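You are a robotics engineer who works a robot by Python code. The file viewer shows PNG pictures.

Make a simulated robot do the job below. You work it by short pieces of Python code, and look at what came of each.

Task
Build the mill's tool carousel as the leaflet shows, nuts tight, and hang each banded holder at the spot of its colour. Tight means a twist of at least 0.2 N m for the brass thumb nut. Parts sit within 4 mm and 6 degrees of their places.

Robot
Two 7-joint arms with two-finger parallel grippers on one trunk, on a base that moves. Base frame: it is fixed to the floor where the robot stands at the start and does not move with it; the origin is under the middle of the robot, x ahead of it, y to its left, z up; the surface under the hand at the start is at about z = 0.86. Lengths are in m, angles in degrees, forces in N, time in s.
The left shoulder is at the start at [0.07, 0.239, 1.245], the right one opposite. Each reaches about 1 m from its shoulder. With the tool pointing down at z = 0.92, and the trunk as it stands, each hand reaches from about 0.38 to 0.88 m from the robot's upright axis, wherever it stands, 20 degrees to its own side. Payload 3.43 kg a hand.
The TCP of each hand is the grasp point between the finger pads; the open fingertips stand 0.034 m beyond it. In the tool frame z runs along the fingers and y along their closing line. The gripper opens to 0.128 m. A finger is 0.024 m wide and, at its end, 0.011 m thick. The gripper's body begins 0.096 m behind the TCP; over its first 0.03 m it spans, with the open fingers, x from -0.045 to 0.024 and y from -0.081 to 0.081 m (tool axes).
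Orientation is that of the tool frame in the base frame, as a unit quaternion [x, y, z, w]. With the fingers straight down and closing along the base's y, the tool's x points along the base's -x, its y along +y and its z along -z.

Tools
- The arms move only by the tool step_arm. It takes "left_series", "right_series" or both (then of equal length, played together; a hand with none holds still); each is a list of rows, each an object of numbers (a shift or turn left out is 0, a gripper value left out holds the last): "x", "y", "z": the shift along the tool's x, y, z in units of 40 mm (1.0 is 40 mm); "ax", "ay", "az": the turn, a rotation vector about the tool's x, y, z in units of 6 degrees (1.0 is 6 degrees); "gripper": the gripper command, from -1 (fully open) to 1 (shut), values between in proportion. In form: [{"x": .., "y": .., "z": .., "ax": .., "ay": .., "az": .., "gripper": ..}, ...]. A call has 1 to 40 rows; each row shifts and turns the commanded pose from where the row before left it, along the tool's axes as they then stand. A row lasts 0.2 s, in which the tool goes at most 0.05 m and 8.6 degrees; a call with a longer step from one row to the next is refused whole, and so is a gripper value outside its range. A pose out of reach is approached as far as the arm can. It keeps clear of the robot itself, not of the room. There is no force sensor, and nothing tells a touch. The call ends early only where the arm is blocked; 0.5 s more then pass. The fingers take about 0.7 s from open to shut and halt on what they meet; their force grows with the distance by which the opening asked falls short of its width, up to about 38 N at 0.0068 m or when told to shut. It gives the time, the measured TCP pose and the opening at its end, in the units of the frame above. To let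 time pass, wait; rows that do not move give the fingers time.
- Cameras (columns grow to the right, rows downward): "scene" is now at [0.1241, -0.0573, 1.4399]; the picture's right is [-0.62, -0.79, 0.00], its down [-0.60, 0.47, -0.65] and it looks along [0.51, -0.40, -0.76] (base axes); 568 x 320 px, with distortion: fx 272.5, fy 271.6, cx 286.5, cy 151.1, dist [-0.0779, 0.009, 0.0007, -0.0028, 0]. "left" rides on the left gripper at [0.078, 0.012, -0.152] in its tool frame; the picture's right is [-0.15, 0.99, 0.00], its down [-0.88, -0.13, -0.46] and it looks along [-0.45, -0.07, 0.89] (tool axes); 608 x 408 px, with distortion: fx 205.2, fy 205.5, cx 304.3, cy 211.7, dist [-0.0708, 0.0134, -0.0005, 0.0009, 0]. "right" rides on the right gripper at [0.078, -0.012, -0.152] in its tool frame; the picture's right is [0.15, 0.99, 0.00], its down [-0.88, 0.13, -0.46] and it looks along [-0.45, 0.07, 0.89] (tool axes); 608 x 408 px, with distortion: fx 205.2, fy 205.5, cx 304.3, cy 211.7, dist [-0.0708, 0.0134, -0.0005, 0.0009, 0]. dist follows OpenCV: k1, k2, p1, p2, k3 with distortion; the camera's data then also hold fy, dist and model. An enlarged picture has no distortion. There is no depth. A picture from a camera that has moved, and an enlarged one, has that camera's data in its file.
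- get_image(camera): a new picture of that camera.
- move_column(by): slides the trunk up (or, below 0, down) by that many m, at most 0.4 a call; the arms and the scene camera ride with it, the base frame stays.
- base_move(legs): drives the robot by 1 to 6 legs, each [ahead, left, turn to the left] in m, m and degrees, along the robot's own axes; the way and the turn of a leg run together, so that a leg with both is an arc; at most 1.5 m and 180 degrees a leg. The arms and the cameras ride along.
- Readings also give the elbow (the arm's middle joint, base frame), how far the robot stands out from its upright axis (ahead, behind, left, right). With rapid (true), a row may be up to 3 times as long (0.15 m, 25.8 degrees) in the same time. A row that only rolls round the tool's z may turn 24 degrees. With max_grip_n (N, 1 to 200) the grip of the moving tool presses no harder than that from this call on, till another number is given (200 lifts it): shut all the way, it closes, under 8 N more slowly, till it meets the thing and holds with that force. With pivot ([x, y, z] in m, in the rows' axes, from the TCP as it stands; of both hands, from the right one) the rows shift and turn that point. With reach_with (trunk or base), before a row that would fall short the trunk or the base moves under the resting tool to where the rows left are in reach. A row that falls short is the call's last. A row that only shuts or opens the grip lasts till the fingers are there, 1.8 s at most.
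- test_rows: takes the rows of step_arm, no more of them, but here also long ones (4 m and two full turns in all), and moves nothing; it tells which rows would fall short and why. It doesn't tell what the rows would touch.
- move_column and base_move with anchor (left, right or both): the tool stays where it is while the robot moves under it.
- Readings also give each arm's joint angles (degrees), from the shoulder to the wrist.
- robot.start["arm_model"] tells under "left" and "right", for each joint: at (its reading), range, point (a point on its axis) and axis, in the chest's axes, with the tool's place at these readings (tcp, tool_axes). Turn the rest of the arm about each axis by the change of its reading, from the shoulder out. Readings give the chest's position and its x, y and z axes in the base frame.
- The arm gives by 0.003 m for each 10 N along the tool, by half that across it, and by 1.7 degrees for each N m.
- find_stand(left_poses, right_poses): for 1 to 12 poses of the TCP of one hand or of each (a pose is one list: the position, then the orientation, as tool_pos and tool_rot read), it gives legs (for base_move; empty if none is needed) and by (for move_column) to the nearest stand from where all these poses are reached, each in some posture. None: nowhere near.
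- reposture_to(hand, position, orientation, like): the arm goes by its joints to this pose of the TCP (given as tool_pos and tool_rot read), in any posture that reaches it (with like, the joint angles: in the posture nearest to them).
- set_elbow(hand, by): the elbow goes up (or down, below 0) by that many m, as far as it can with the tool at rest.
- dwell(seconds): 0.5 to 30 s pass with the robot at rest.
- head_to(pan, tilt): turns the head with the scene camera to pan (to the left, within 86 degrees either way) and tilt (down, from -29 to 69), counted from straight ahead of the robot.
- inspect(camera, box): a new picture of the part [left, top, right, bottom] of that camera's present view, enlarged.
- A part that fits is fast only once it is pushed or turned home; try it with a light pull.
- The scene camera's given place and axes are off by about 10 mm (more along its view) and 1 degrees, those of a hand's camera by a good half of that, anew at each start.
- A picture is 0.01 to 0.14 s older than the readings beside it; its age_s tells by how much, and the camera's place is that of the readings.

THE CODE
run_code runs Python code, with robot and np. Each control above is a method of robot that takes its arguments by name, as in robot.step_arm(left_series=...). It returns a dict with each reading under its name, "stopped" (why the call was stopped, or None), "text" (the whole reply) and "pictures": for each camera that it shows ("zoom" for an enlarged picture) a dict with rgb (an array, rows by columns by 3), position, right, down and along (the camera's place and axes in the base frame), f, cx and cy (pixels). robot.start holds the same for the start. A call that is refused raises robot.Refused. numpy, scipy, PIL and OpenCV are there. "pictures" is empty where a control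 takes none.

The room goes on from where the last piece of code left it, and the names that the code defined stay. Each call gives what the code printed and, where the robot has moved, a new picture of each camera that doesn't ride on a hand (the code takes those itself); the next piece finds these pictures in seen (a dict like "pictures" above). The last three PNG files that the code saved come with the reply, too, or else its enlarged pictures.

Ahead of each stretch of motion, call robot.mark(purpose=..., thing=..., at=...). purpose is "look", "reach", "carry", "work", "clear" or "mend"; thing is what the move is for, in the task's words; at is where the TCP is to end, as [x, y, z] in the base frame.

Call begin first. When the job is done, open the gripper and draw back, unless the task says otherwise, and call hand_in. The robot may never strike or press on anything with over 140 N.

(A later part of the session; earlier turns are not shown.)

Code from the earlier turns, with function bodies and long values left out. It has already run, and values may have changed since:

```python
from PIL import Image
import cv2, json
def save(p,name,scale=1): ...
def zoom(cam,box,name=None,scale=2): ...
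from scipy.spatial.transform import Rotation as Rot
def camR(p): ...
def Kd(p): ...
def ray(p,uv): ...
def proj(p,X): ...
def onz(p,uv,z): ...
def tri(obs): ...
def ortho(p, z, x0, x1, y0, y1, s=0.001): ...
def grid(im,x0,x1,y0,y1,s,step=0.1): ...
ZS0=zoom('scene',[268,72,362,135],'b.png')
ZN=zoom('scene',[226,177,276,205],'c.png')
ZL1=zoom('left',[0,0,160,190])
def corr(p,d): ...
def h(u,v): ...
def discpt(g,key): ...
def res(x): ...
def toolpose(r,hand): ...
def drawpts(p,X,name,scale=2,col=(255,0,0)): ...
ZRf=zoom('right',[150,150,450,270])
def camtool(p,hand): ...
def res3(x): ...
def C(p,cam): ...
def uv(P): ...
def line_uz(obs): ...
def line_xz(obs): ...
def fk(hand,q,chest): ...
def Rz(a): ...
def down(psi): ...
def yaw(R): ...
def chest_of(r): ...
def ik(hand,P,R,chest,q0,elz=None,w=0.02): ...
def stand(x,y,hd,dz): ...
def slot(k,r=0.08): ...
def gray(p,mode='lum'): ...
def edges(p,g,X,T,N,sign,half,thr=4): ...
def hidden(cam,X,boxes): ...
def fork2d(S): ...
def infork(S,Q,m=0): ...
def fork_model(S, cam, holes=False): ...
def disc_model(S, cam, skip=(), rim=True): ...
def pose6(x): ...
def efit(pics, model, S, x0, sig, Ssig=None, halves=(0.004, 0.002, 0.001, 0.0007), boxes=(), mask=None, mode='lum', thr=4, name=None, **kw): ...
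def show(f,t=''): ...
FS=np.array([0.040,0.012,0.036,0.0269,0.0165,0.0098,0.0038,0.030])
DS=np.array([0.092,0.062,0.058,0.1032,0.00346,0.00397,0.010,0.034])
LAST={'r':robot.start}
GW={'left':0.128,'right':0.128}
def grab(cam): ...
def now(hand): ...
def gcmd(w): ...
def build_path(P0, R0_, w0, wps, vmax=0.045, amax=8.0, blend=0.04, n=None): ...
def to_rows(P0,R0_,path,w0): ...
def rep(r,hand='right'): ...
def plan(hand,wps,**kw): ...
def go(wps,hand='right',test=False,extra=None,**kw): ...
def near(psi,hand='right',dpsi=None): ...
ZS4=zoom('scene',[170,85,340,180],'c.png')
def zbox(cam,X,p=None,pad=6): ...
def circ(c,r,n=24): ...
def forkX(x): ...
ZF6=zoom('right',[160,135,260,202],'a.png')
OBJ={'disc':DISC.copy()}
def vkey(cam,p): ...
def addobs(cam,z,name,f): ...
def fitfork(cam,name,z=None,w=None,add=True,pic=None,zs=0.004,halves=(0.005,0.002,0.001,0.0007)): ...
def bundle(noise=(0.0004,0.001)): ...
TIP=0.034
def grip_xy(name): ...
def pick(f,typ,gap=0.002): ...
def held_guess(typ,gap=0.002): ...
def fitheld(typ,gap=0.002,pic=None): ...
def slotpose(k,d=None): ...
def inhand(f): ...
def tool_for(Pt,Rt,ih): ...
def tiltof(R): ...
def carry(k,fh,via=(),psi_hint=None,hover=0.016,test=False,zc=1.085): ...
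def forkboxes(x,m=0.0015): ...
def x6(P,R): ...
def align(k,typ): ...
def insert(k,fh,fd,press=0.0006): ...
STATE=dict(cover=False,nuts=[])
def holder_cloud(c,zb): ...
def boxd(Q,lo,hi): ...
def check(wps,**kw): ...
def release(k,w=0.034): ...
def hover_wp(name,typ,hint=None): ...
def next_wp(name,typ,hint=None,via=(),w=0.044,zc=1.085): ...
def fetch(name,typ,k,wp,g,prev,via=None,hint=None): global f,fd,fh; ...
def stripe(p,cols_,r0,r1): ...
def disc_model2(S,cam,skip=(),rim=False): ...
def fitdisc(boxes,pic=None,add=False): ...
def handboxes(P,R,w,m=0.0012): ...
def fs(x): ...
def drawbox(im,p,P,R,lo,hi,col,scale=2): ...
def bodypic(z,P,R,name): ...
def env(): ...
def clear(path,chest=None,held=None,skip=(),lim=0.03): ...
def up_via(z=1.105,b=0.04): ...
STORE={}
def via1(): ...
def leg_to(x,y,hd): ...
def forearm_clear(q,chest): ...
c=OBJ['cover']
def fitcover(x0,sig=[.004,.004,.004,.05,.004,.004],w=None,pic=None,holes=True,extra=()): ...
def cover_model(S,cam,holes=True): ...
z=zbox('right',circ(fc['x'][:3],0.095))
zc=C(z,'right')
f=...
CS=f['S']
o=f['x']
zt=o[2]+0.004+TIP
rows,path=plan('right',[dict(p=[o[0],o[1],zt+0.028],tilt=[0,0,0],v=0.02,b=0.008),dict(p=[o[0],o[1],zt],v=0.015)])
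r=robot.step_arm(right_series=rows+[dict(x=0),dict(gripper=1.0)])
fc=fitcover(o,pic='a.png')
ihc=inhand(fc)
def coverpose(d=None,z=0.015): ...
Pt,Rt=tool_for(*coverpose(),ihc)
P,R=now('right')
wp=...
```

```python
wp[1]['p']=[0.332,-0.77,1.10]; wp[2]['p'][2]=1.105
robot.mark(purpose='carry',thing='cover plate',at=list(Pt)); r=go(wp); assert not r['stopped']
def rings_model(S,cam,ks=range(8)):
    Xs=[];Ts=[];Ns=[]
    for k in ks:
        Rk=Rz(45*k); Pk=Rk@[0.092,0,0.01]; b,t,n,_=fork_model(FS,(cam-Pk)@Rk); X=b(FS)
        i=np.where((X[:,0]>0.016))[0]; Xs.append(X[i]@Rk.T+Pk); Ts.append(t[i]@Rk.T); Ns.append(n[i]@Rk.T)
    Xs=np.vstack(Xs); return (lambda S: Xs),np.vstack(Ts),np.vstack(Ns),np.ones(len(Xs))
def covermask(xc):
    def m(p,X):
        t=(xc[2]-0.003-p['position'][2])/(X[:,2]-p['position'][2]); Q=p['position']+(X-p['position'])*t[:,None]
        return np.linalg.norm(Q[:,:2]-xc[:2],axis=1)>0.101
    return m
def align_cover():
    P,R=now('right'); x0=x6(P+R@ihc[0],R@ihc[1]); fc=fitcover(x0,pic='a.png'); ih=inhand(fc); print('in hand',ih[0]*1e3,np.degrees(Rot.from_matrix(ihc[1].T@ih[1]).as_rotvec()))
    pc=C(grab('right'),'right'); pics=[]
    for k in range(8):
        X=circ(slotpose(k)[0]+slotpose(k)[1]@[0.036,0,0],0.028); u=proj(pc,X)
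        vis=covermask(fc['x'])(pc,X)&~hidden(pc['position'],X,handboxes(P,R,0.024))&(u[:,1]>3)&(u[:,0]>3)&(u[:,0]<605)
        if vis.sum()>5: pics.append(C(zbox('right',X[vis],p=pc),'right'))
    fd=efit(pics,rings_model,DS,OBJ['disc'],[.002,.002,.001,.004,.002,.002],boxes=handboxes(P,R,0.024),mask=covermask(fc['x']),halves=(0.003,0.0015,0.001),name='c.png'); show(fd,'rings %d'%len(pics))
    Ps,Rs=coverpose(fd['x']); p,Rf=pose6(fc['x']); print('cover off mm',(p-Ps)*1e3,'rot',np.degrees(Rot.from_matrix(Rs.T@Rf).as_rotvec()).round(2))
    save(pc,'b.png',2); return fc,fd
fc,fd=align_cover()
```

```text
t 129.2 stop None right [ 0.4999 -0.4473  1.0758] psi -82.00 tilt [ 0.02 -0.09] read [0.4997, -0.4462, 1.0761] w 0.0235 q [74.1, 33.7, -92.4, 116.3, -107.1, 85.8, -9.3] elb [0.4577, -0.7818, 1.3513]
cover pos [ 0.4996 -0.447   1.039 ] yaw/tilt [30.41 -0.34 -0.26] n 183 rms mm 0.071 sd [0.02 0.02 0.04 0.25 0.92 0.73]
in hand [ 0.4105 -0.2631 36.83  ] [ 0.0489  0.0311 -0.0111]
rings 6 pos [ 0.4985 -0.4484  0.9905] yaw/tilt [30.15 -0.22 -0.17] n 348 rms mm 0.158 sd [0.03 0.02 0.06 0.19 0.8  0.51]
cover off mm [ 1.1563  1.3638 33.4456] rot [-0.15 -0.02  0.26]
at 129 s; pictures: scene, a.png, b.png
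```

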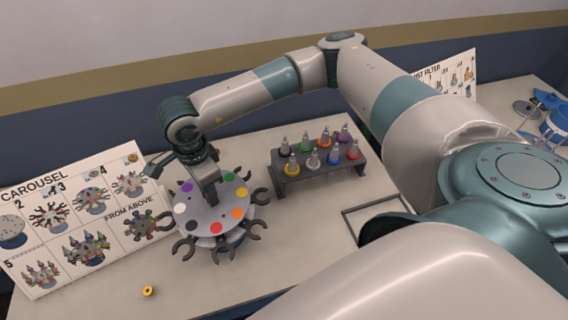

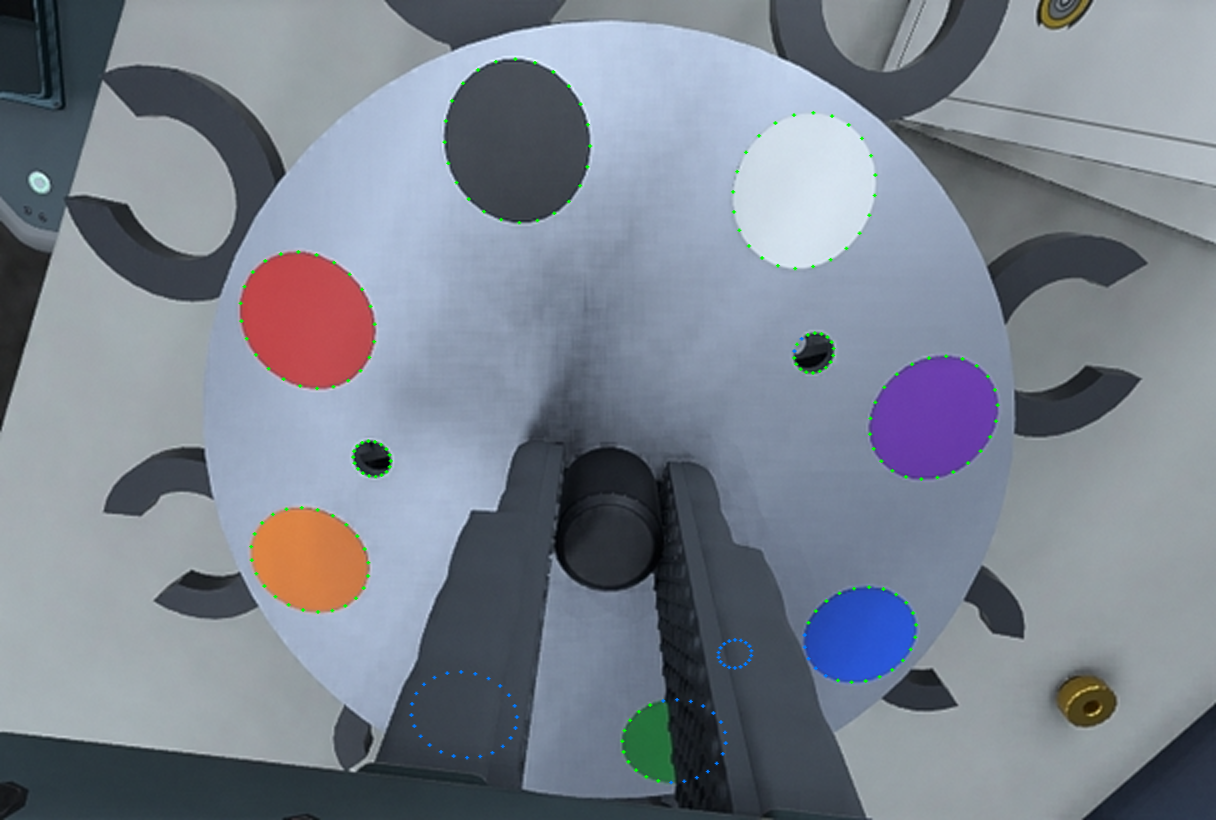

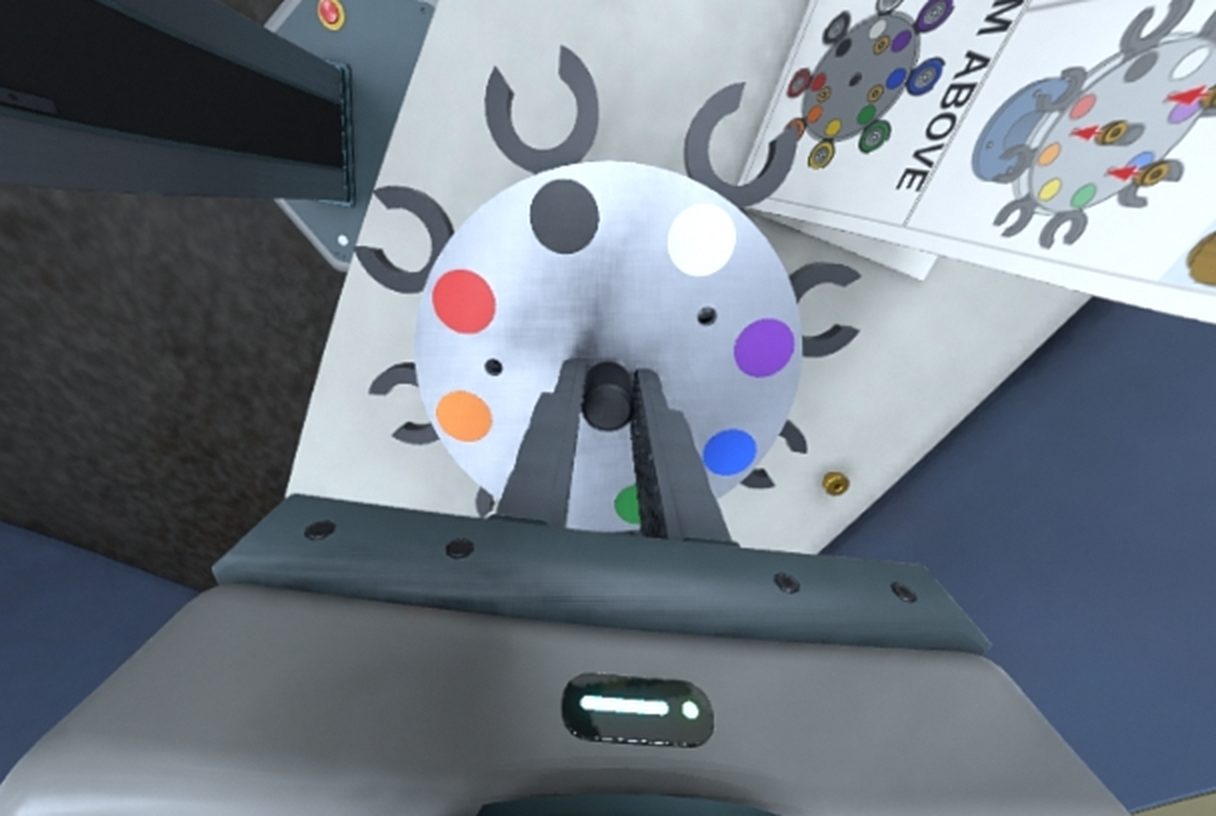

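```python
Pt,Rt=tool_for(*coverpose(fd['x']),inhand(fc)); up=pose6(fd['x'])[1][:,2]
r=go([dict(p=Pt+up*0.027,psi=near(yaw(Rt)),tilt=tiltof(Rt),v=0.004,b=0.001),dict(p=Pt+up*0.0195,v=0.004)]); fc,fd=align_cover()
Pc,Rc=pose6(fc['x']); ims=[zbox('right',circ(Pc+Rc@Rz(45*k)@[0.058,0,0],0.01))['rgb'] for k in(0.5,3.5)]; Image.fromarray(np.hstack(ims)).save('c.png')
```

```text
t 130.7 stop None right [ 0.499  -0.4486  1.0616] psi -82.38 tilt [0.08 0.03] read [0.4983, -0.4489, 1.0634] w 0.0235 q [72.9, 33.9, -93.0, 115.6, -108.4, 84.9, -9.4] elb [0.454, -0.7846, 1.3381]
cover pos [ 0.4986 -0.4482  1.0248] yaw/tilt [30.   -0.19 -0.2 ] n 181 rms mm 0.095 sd [0.02 0.02 0.04 0.26 0.93 0.74]
in hand [ 0.4198 -0.2702 36.8373] [ 0.0742  0.0019 -0.032 ]
rings 6 pos [ 0.4984 -0.4476  0.9897] yaw/tilt [30.11 -0.14 -0.13] n 400 rms mm 0.146 sd [0.02 0.02 0.05 0.15 0.69 0.45]
cover off mm [ 0.2466 -0.6492 20.1439] rot [-0.08 -0.03 -0.12]
at 131 s; pictures: scene, a.png, b.png, c.png
```

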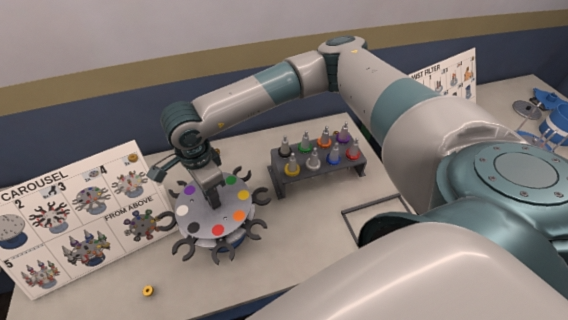

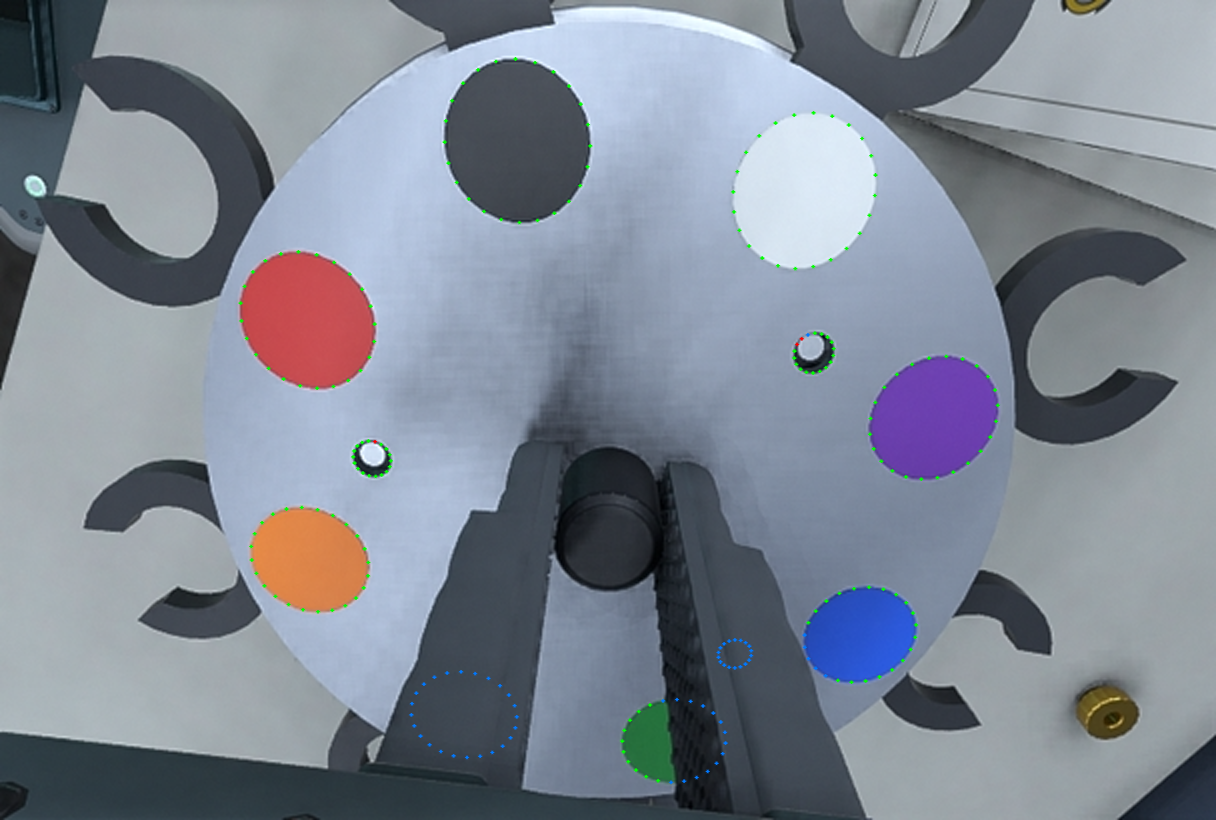

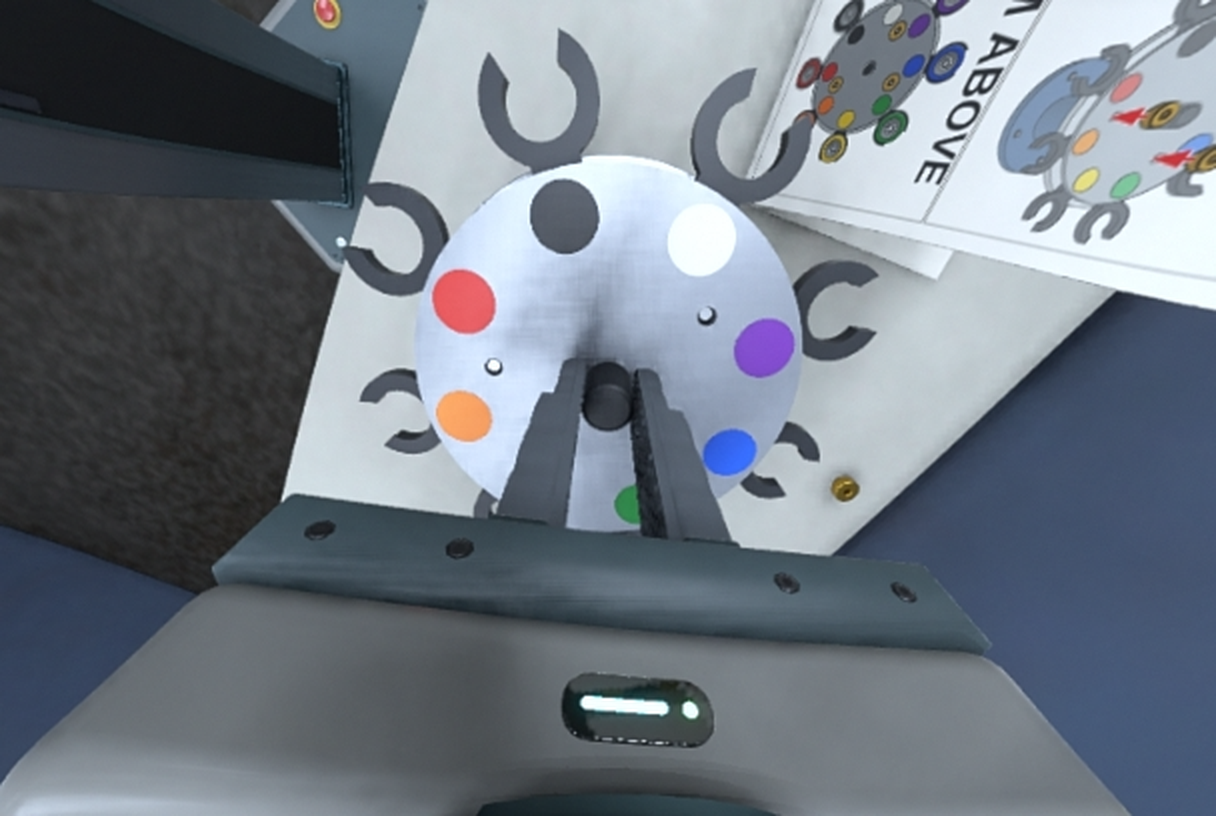

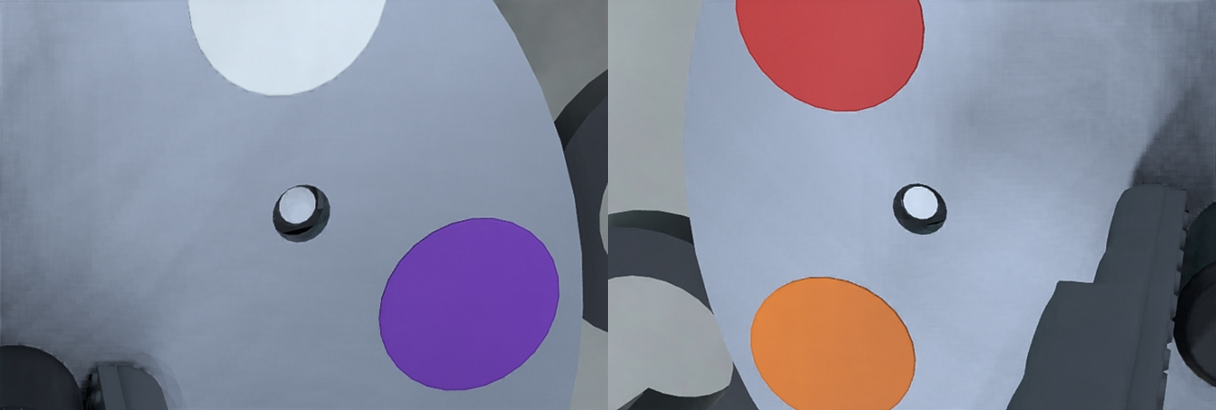

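```python
Pt,Rt=tool_for(*coverpose(fd['x']),inhand(fc))
r=go([dict(p=Pt+[0,0,0.015],v=0.005,b=0.001),dict(p=Pt-[0,0,0.0015],v=0.005)]); fc,fd=align_cover()
z=zbox('scene',circ([0.498,-0.448,1.0],0.13)); save(z,'c.png',2)
```

```text
t 132.1 stop None right [ 0.498  -0.4497  1.0461] psi -82.37 tilt [-0.98  0.09] read [0.4975, -0.4489, 1.0467] w 0.0235 q [71.4, 33.8, -93.7, 115.1, -111.1, 83.7, -9.5] elb [0.4481, -0.7835, 1.33]
cover pos [ 0.4983 -0.4492  1.0093] yaw/tilt [30.02  0.08 -1.25] n 164 rms mm 0.097 sd [0.02 0.02 0.05 0.26 0.94 0.76]
in hand [ 0.4225 -0.2664 36.8423] [ 0.1214 -0.0323 -0.0147]
rings 6 pos [ 0.4983 -0.4484  0.9899] yaw/tilt [30.11 -0.15 -0.22] n 439 rms mm 0.172 sd [0.02 0.02 0.04 0.15 0.56 0.41]
cover off mm [ 0.0247 -0.764   4.3931] rot [-0.32 -1.   -0.09]
at 132 s; pictures: scene, a.png, b.png, c.png
```

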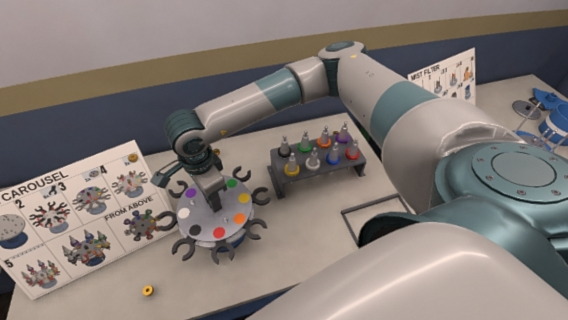

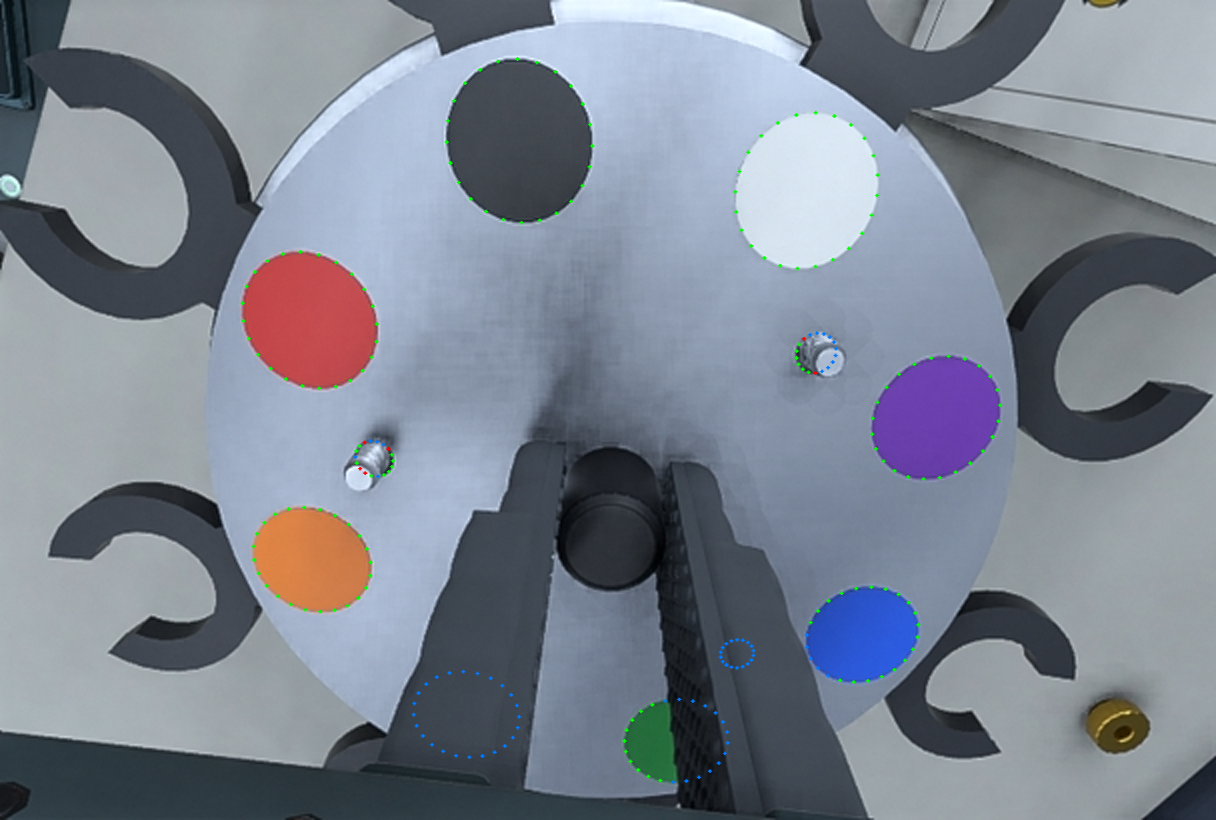

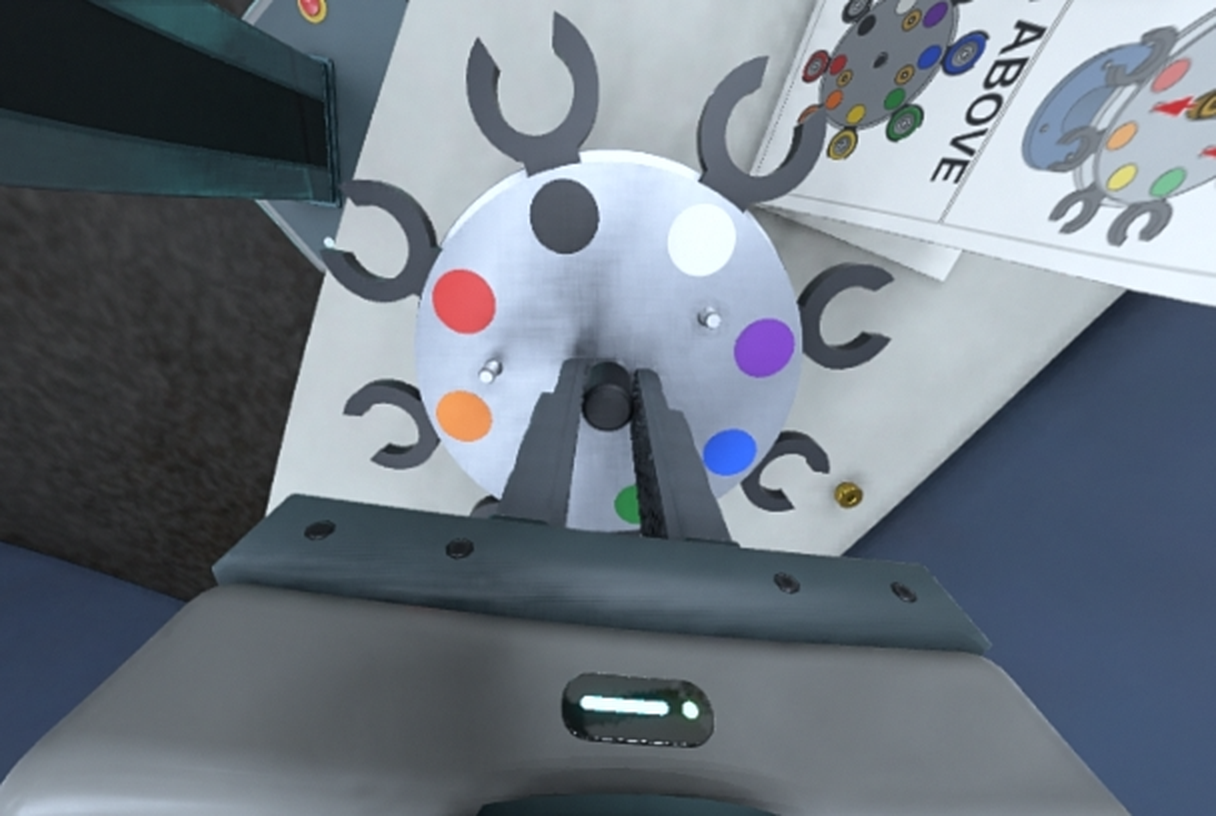

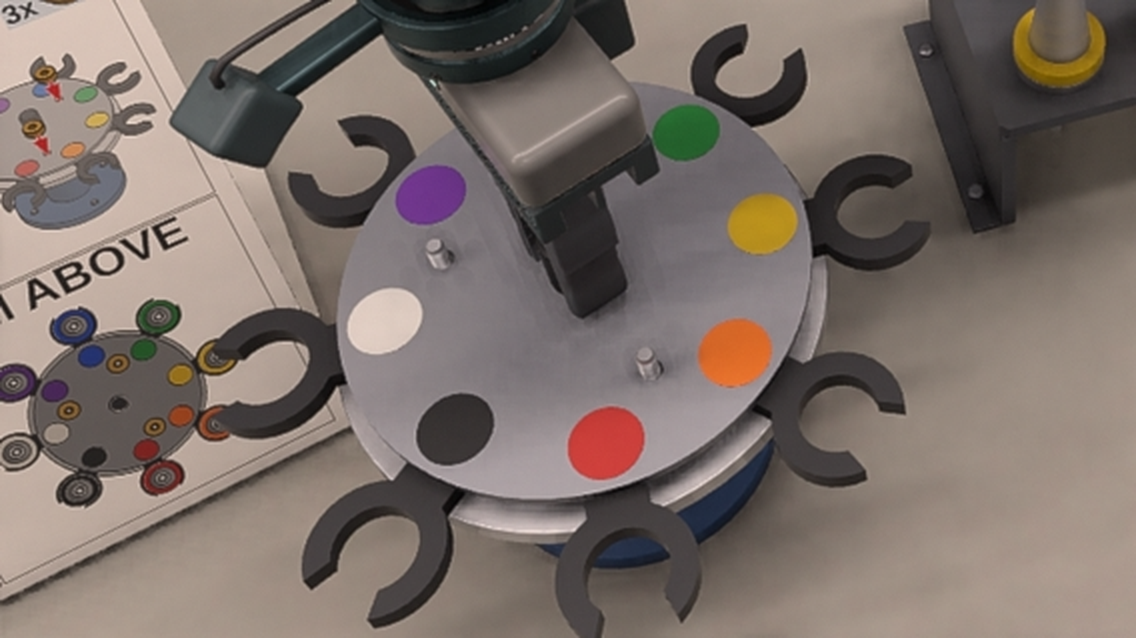

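```python
def raw(steps,extra=None,hand='right',quiet=False):
    # steps: list of (dx,dy,dz in base axes, dpsi[, gripper]) ; no tilt correction
    P,R=now(hand); R=down(yaw(R)); rows=[]
    for s in steps:
        d=R.T@np.array(s[:3],float)/0.04; row=dict(x=d[0],y=d[1],z=d[2],az=-s[3]/6)
        if len(s)>4: row['gripper']=s[4]
        rows.append({a:float(b) for a,b in row.items()}); R=Rz(s[3])@R
    r=robot.step_arm(**{hand+'_series':rows},**(extra or {})); LAST['r']=r
    if not quiet: rep(r,hand)
    if r['stopped']: print(r['text'])
    return r
robot.mark(purpose='mend',thing='cover plate',at=list(Pt))
r=raw([(0,0,0.004,0),(0,0.0004,0.0035,0),(0,0.0005,0,0)]); fc,fd=align_cover()
Pc,Rc=pose6(fc['x']); HZ=[zbox('right',circ(Pc+Rc@Rz(45*k)@[0.058,0,0],0.01)) for k in(0.5,3.5)]
Image.fromarray(np.hstack([cv2.resize(z['rgb'][125:285,224:384],None,fx=4,fy=4,interpolation=cv2.INTER_CUBIC) for z in HZ])).save('c.png')
zoom('scene',[165,205,260,258],'b.png')
```

```text
t 133.0 stop None right [ 0.498  -0.4477  1.0477] psi -82.49 tilt [ 0.12 -0.19] read [0.5002, -0.4482, 1.0468] w 0.0235 q [71.6, 33.5, -93.5, 114.7, -110.0, 84.2, -9.5] elb [0.4537, -0.7833, 1.3328]
cover pos [ 0.4977 -0.4475  1.0109] yaw/tilt [29.92 -0.36 -0.27] n 167 rms mm 0.109 sd [0.02 0.02 0.05 0.26 0.94 0.76]
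in hand [ 0.4375 -0.2467 36.8245] [ 0.0659 -0.0943 -0.0053]
rings 6 pos [ 0.4976 -0.4475  0.9907] yaw/tilt [30.19 -0.22 -0.08] n 435 rms mm 0.157 sd [0.02 0.02 0.04 0.15 0.58 0.4 ]
cover off mm [ 0.0933 -0.0527  5.2103] rot [-0.22 -0.09 -0.27]
at 133 s; pictures: scene, a.png, c.png, b.png
```

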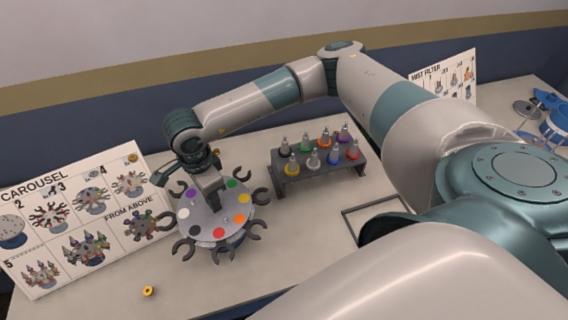

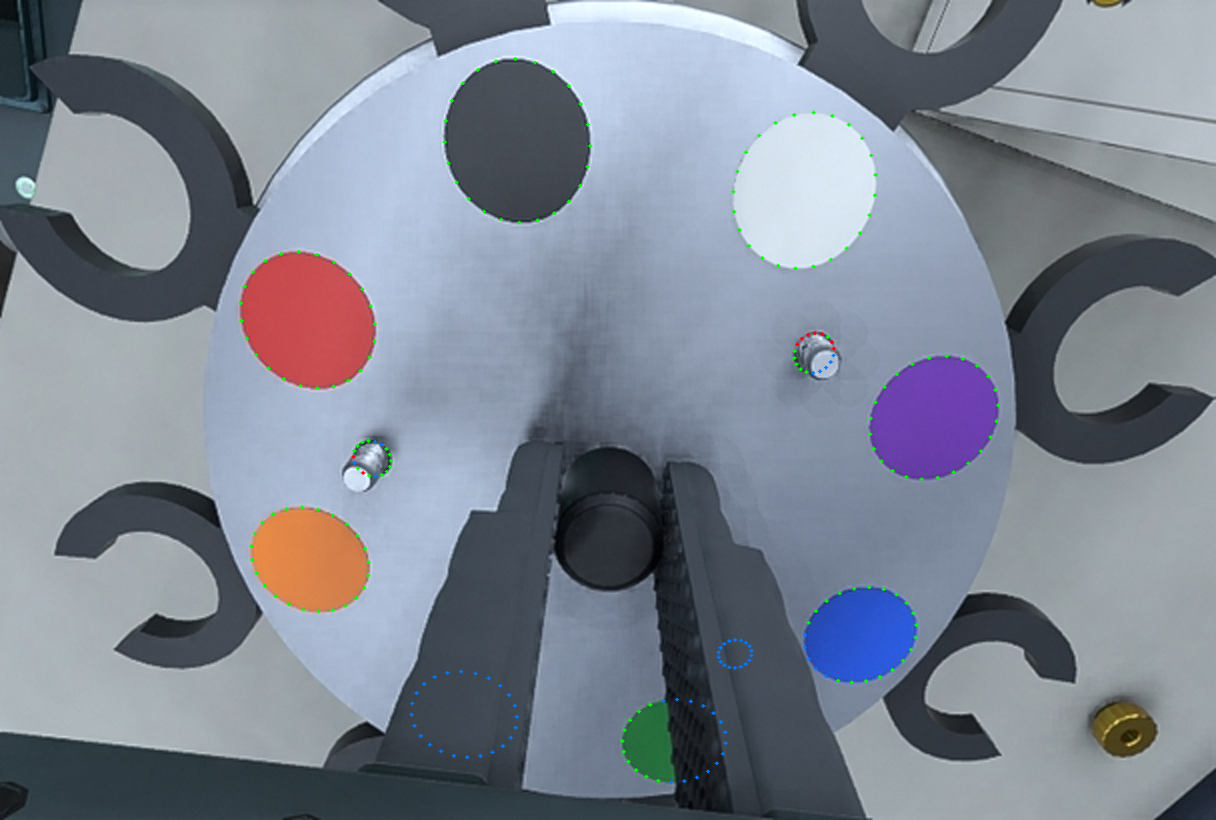

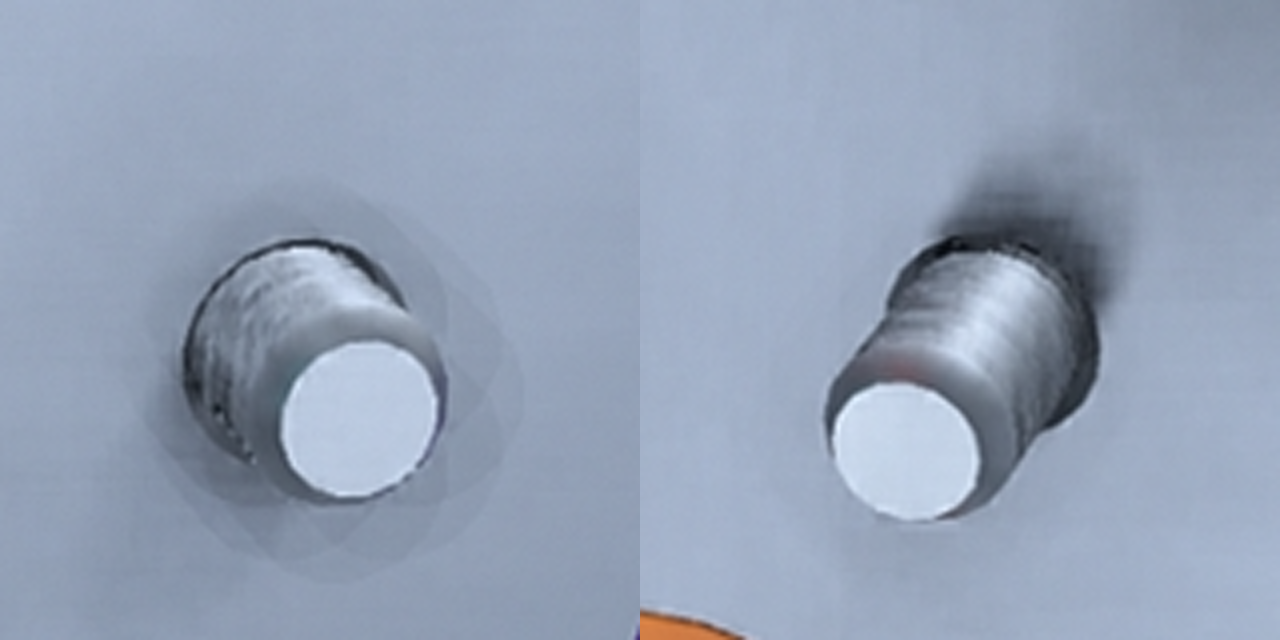

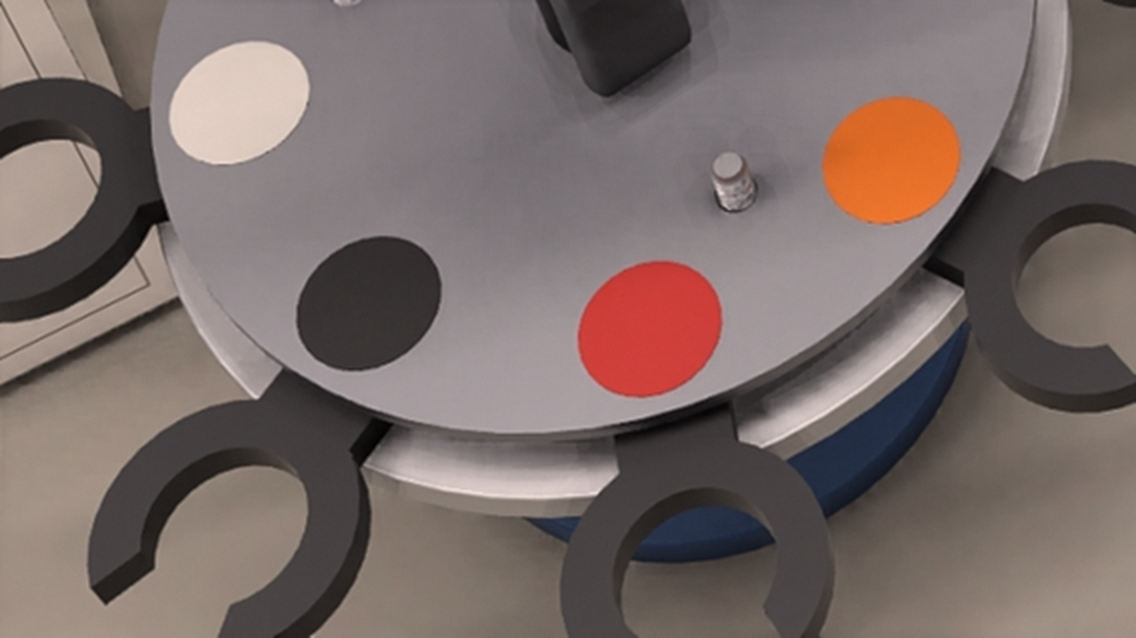

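```python
robot.mark(purpose='carry',thing='cover plate',at=list(Pt))
r=raw([(0,0,-0.001,0.25),(0,0,-0.003,0),(0,0,-0.0025,0),(0,0,-0.001,0)]); fc,fd=align_cover(); zoom('scene',[165,205,260,258],'b.png')
```

```text
t 134.1 stop None right [ 0.4972 -0.4474  1.0424] psi -82.54 tilt [0.22 0.02] read [0.4983, -0.447, 1.0429] w 0.0235 q [71.1, 33.4, -93.7, 114.2, -110.3, 83.8, -9.8] elb [0.4502, -0.781, 1.3263]
cover pos [ 0.4967 -0.4469  1.0056] yaw/tilt [29.89 -0.15 -0.04] n 170 rms mm 0.107 sd [0.02 0.02 0.04 0.26 0.93 0.75]
in hand [ 0.4627 -0.2842 36.8353] [ 0.143  -0.01    0.0095]
rings 6 pos [ 0.4971 -0.4474  0.9904] yaw/tilt [30.11 -0.15 -0.11] n 435 rms mm 0.154 sd [0.02 0.02 0.04 0.14 0.55 0.4 ]
cover off mm [-0.4007  0.3991  0.1984] rot [ 0.03  0.06 -0.23]
at 134 s; pictures: scene, a.png, b.png
```

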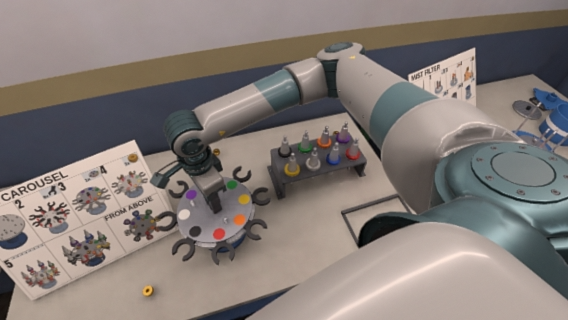

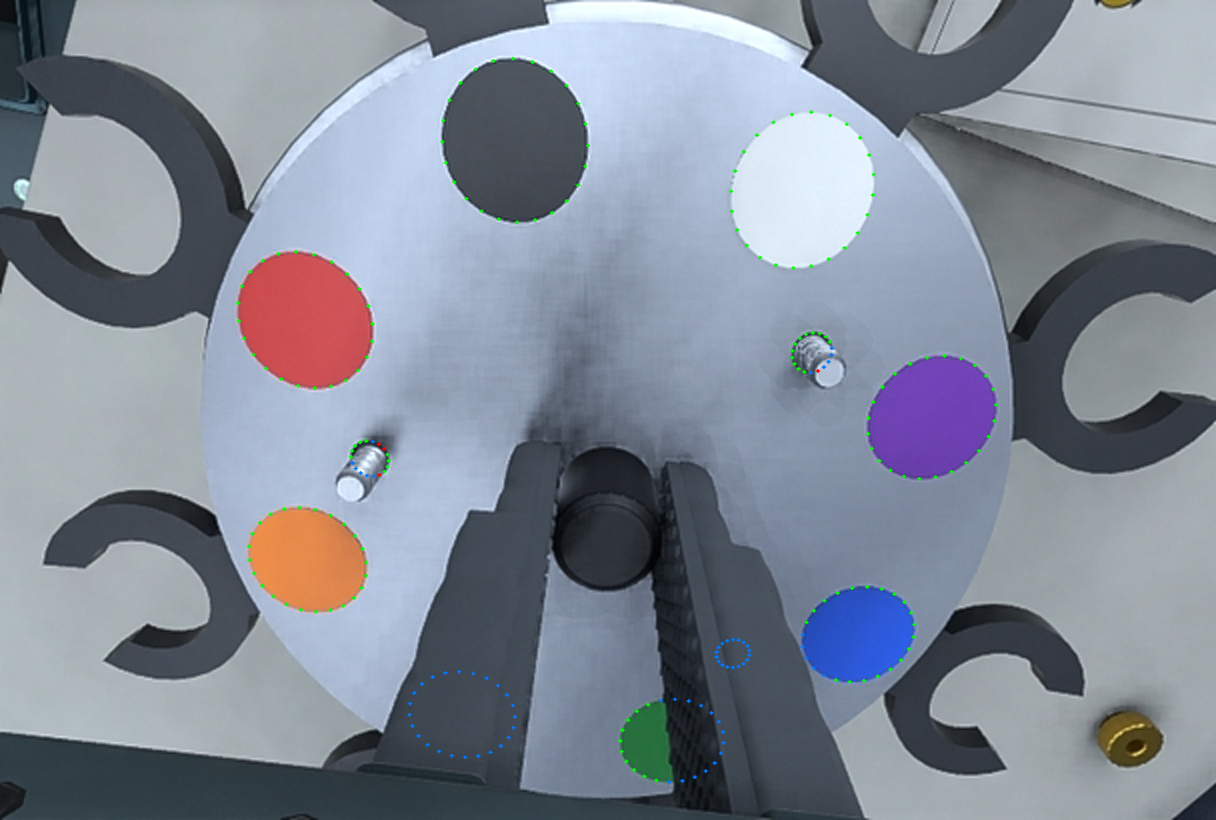

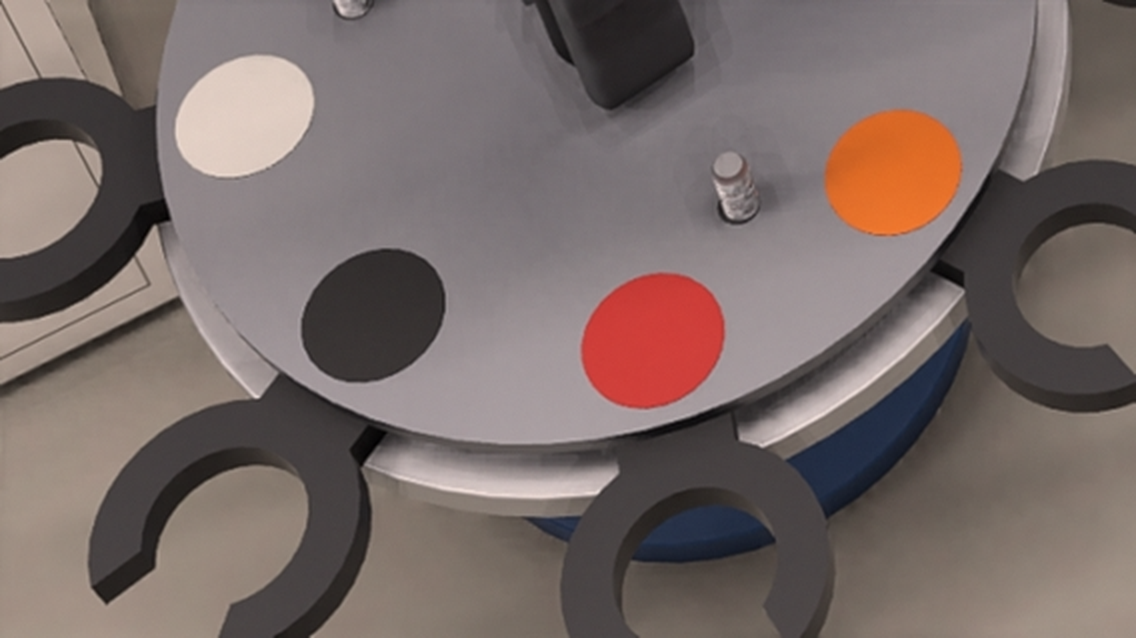

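```python
STATE['cover']=True; COV=fc['x'].copy()
NUT={1:np.array([0.4392,-0.2045,0.876,0,0,0]),2:np.array([0.789,-0.554,0.876,0,0,0]),3:np.array([0.627,-0.991,0.876,0,0,0])}
zn2=zbox('right',circ(NUT[2][:3],0.02)); zn1=zbox('scene',circ(NUT[1][:3],0.02)); zn2s=zbox('scene',circ(NUT[2][:3],0.02))
def crop(p,X,half,scale):
    u=proj(p,X)[0]; M=np.array([[scale,0,half*scale-u[0]*scale],[0,scale,half*scale-u[1]*scale]])
    return cv2.warpAffine(np.asarray(p['rgb']),M,(int(2*half*scale),)*2,flags=cv2.INTER_CUBIC)
ims=[crop(C(STORE['nut3_a'],'right'),NUT[3][:3],100,3),crop(C(zn2,'right'),NUT[2][:3],60,5),crop(C(ZN,'scene'),NUT[1][:3],100,3),crop(C(zn2s,'scene'),NUT[2][:3],60,5)]
Image.fromarray(np.vstack([np.hstack(ims[:2]),np.hstack(ims[2:])])).save('a.png')
zc=C(zbox('right',circ(fc['x'][:3],0.095)),'right')
for k,px in((0.5,h(827,372)),(3.5,h(350,487))):
    b=pose6(fd['x'])[0]+pose6(fd['x'])[1]@Rz(45*k)@[0.058,0,0]; v=ray(zc,px)[0]
    t=((b-zc['position'])[:2]@v[:2])/(v[:2]@v[:2]); print('stud top above disc',(zc['position']+t*v-b)*1e3)
```

```text
stud top above disc [-0.1239 -0.2374 30.9844]
stud top above disc [-0.3138  0.1373 32.7032]
at 134 s; pictures: a.png
```

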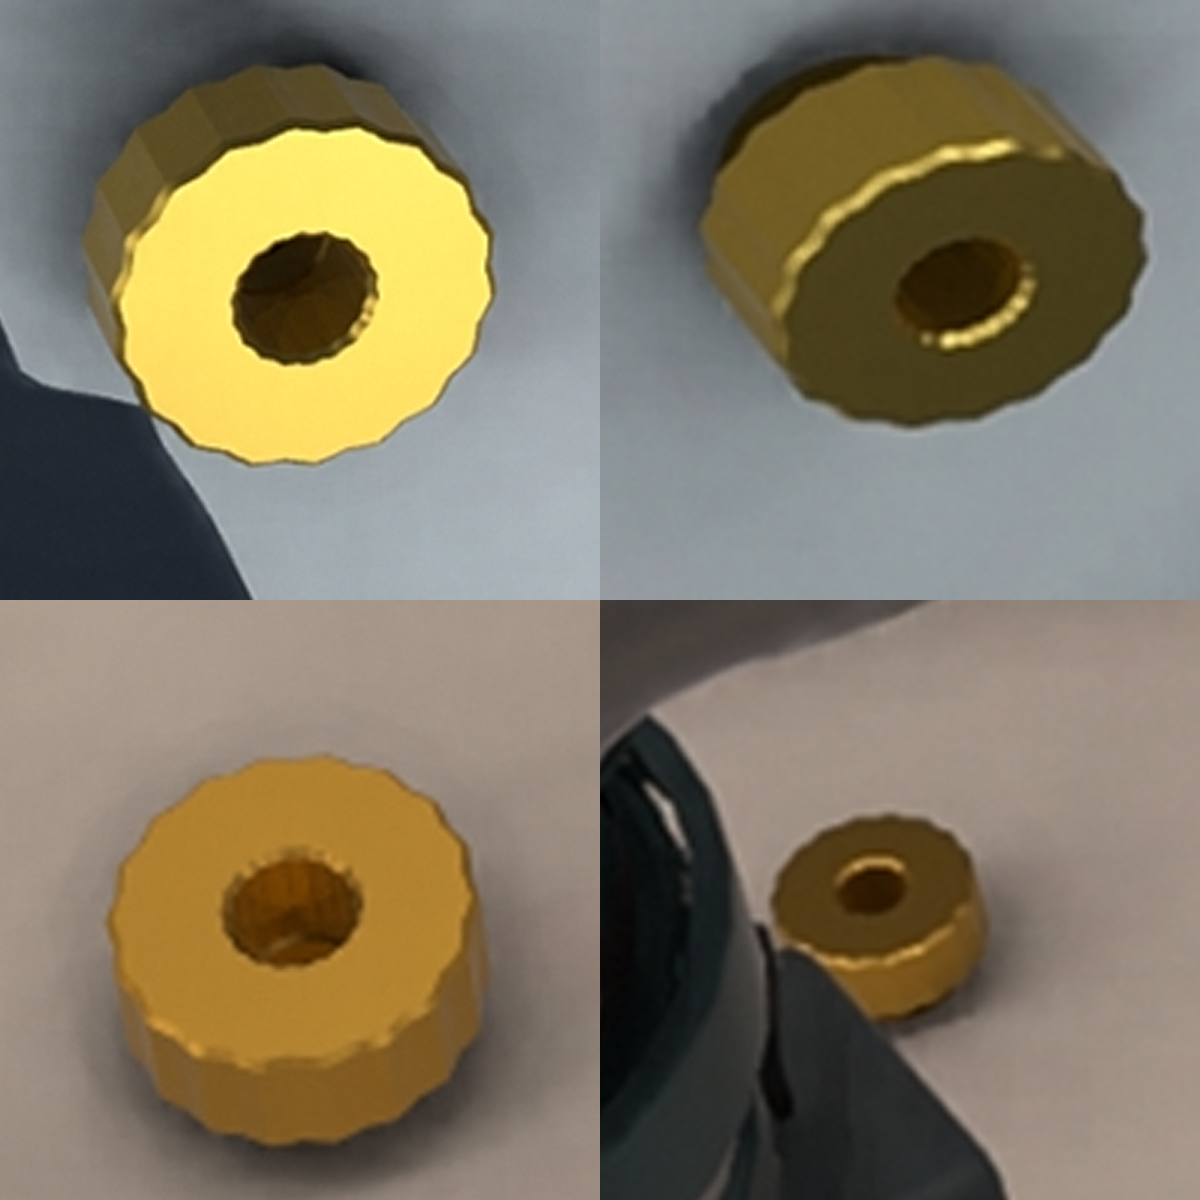

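```python
NS=np.array([0.013,0.011,0.0047])
def nut_model(S,cam,hole=False):
    b=np.arctan2(cam[1],cam[0]); rows=[];T=[]
    for t in np.radians(np.arange(-84,85,4)): rows.append((b+t,0,1,1)); T.append([-np.sin(b+t),np.cos(b+t),0])
    for t in np.radians(np.arange(96,265,4)): rows.append((b+t,0,0.02,1)); T.append([-np.sin(b+t),np.cos(b+t),0])
    if hole:
        for t in np.radians(np.arange(0,360,10)): rows.append((t,2,0,0)); T.append([-np.sin(t),np.cos(t),0])
    A=np.array(rows); j=A[:,1].astype(int); N=np.c_[np.cos(A[:,0]),np.sin(A[:,0]),0*A[:,0]]
    return (lambda S: N*S[j][:,None]-np.outer(A[:,2],[0,0,S[1]])),np.array(T),N,A[:,3]
for n,pics in((1,[C(ZN,'scene'),C(ZRf,'right'),C(ZL1,'left'),C(zn1,'scene')]),(2,[C(zn2,'right'),C(ZS4,'scene'),C(ZS0,'scene')]),(3,[C(STORE['nut3_a'],'right'),C(ZF6,'right')])):
    for i,p in enumerate(pics):
        f=efit([p],nut_model,NS,NUT[n],[.005,.005,1e-5,1e-4,1e-4,1e-4],Ssig=np.array([.002,.003,.001]),mode='yel',halves=(0.005,0.002,0.001),thr=2); print(n,f['x'][:3],f['S']*1e3,f['n'])
    f=efit(pics,nut_model,NS,NUT[n],[.005,.005,.005,1e-4,1e-4,1e-4],Ssig=np.array([.002,.003,.001]),mode='yel',halves=(0.005,0.002,0.001),thr=2); show(f,'all'); print(f['S']*1e3); NUT[n][:2]=f['x'][:2]
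```

```text
1 [ 0.4388 -0.2036  0.876 ] [12.9399 10.0033  4.7   ] 86
1 [ 0.4399 -0.2039  0.876 ] [12.6149  1.3497  4.7   ] 80
1 [ 0.4385 -0.2044  0.876 ] [12.6258  1.1947  4.7   ] 83
1 [ 0.4386 -0.2032  0.876 ] [12.7085 10.7661  4.7   ] 79
all pos [ 0.4382 -0.2035  0.8772] yaw/tilt [ 0. -0.  0.] n 198 rms mm 0.169 sd [0.03 0.03 0.12 0.1  0.1  0.1 ]
[12.6272 10.9445  4.7   ]
2 [ 0.7925 -0.5519  0.876 ] [12.9232 10.2588  4.7   ] 86
2 [ 0.7932 -0.5519  0.876 ] [11.893  11.1646  4.7   ] 76
2 [ 0.7934 -0.5519  0.876 ] [12.0852 10.8284  4.7   ] 75
all pos [ 0.7931 -0.5518  0.8763] yaw/tilt [ 0. -0. -0.] n 186 rms mm 0.172 sd [0.14 0.08 0.13 0.1  0.1  0.1 ]
[12.0051 11.2314  4.7   ]
3 [ 0.6271 -0.9913  0.876 ] [12.7991 10.9657  4.7   ] 84
3 [ 0.6294 -0.9912  0.876 ] [12.8916  9.9488  4.7   ] 82
all pos [ 0.6285 -0.9902  0.8785] yaw/tilt [0. 0. 0.] n 148 rms mm 0.195 sd [0.03 0.04 0.14 0.1  0.1  0.1 ]
[12.7043 10.5069  4.7   ]
at 134 s; pictures: none, as the robot has not moved
```

```python
NS=np.array([0.0128,0.0107,0.0047])
robot.mark(purpose='clear',thing='cover plate',at=[0.498,-0.448,1.1])
r=raw([(0,0,0.003,0,gcmd(0.038)),(0,0,0,0)],quiet=True); GW['right']=0.038; print(r['right_gripper_width'])
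n1=NUT[1]; P,R=now('right')
wp=[dict(p=[P[0],P[1],1.10],v=0.03,b=0.025),dict(p=[0.44,-0.225,1.08],psi=-25,b=0.05,tilt=[0,0,0],w=0.046),dict(p=[n1[0],n1[1],0.94],psi=-10)]
check(wp)
robot.mark(purpose='reach',thing='brass thumb nut',at=[n1[0],n1[1],0.899]); r=go(wp); assert not r['stopped']
def fitnut(x0,sig=(.004,.004,.0005,1e-4,1e-4,1e-4),w=None,pic=None,S=None,Ssig=None):
    z=zbox('right',circ(x0[:3],0.02)); P,R=camtool(z,'right')
    f=efit([C(z,'right')],nut_model,NS,x0,list(sig),Ssig=Ssig,boxes=handboxes(P,R,w or max(GW['right'],0.025)),mode='yel',halves=(0.004,0.002,0.001),thr=2,name=pic); show(f,'nut'); f['z']=z; return f
fn=fitnut(n1,pic='a.png',Ssig=np.array([.001,.002,.001])); print(fn['S'])
z=zbox('scene',circ([0.498,-0.448,1.0],0.16)); save(z,'b.png',2)
```

```text
0.0385
shoulder-wrist 0.464..0.602 {('finger', 'knob'): (9, (0.499, -0.449, 1.053)), ('finger', 'studs'): (24, (0.499, -0.449, 1.053)), ('finger', 'forks'): (27, (0.499, -0.449, 1.053)), ('finger', 'disc'): (29, (0.499, -0.449, 1.053))}
14 rows: every row is in reach
t 138.2 stop None right [ 0.4387 -0.2039  0.94  ] psi -10.25 tilt [ 0.03 -0.1 ] read [0.4385, -0.2024, 0.9422] w 0.0463 q [67.2, -1.5, -105.9, 87.4, -113.1, 74.9, -69.2] elb [0.4648, -0.5247, 1.2802]
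nut pos [ 0.439  -0.2046  0.876 ] yaw/tilt [-0. -0.  0.] n 79 rms mm 0.152 sd [0.21 0.05 0.5  0.1  0.1  0.1 ]
[0.0128 0.011  0.0047]
at 138 s; pictures: scene, a.png, b.png
```

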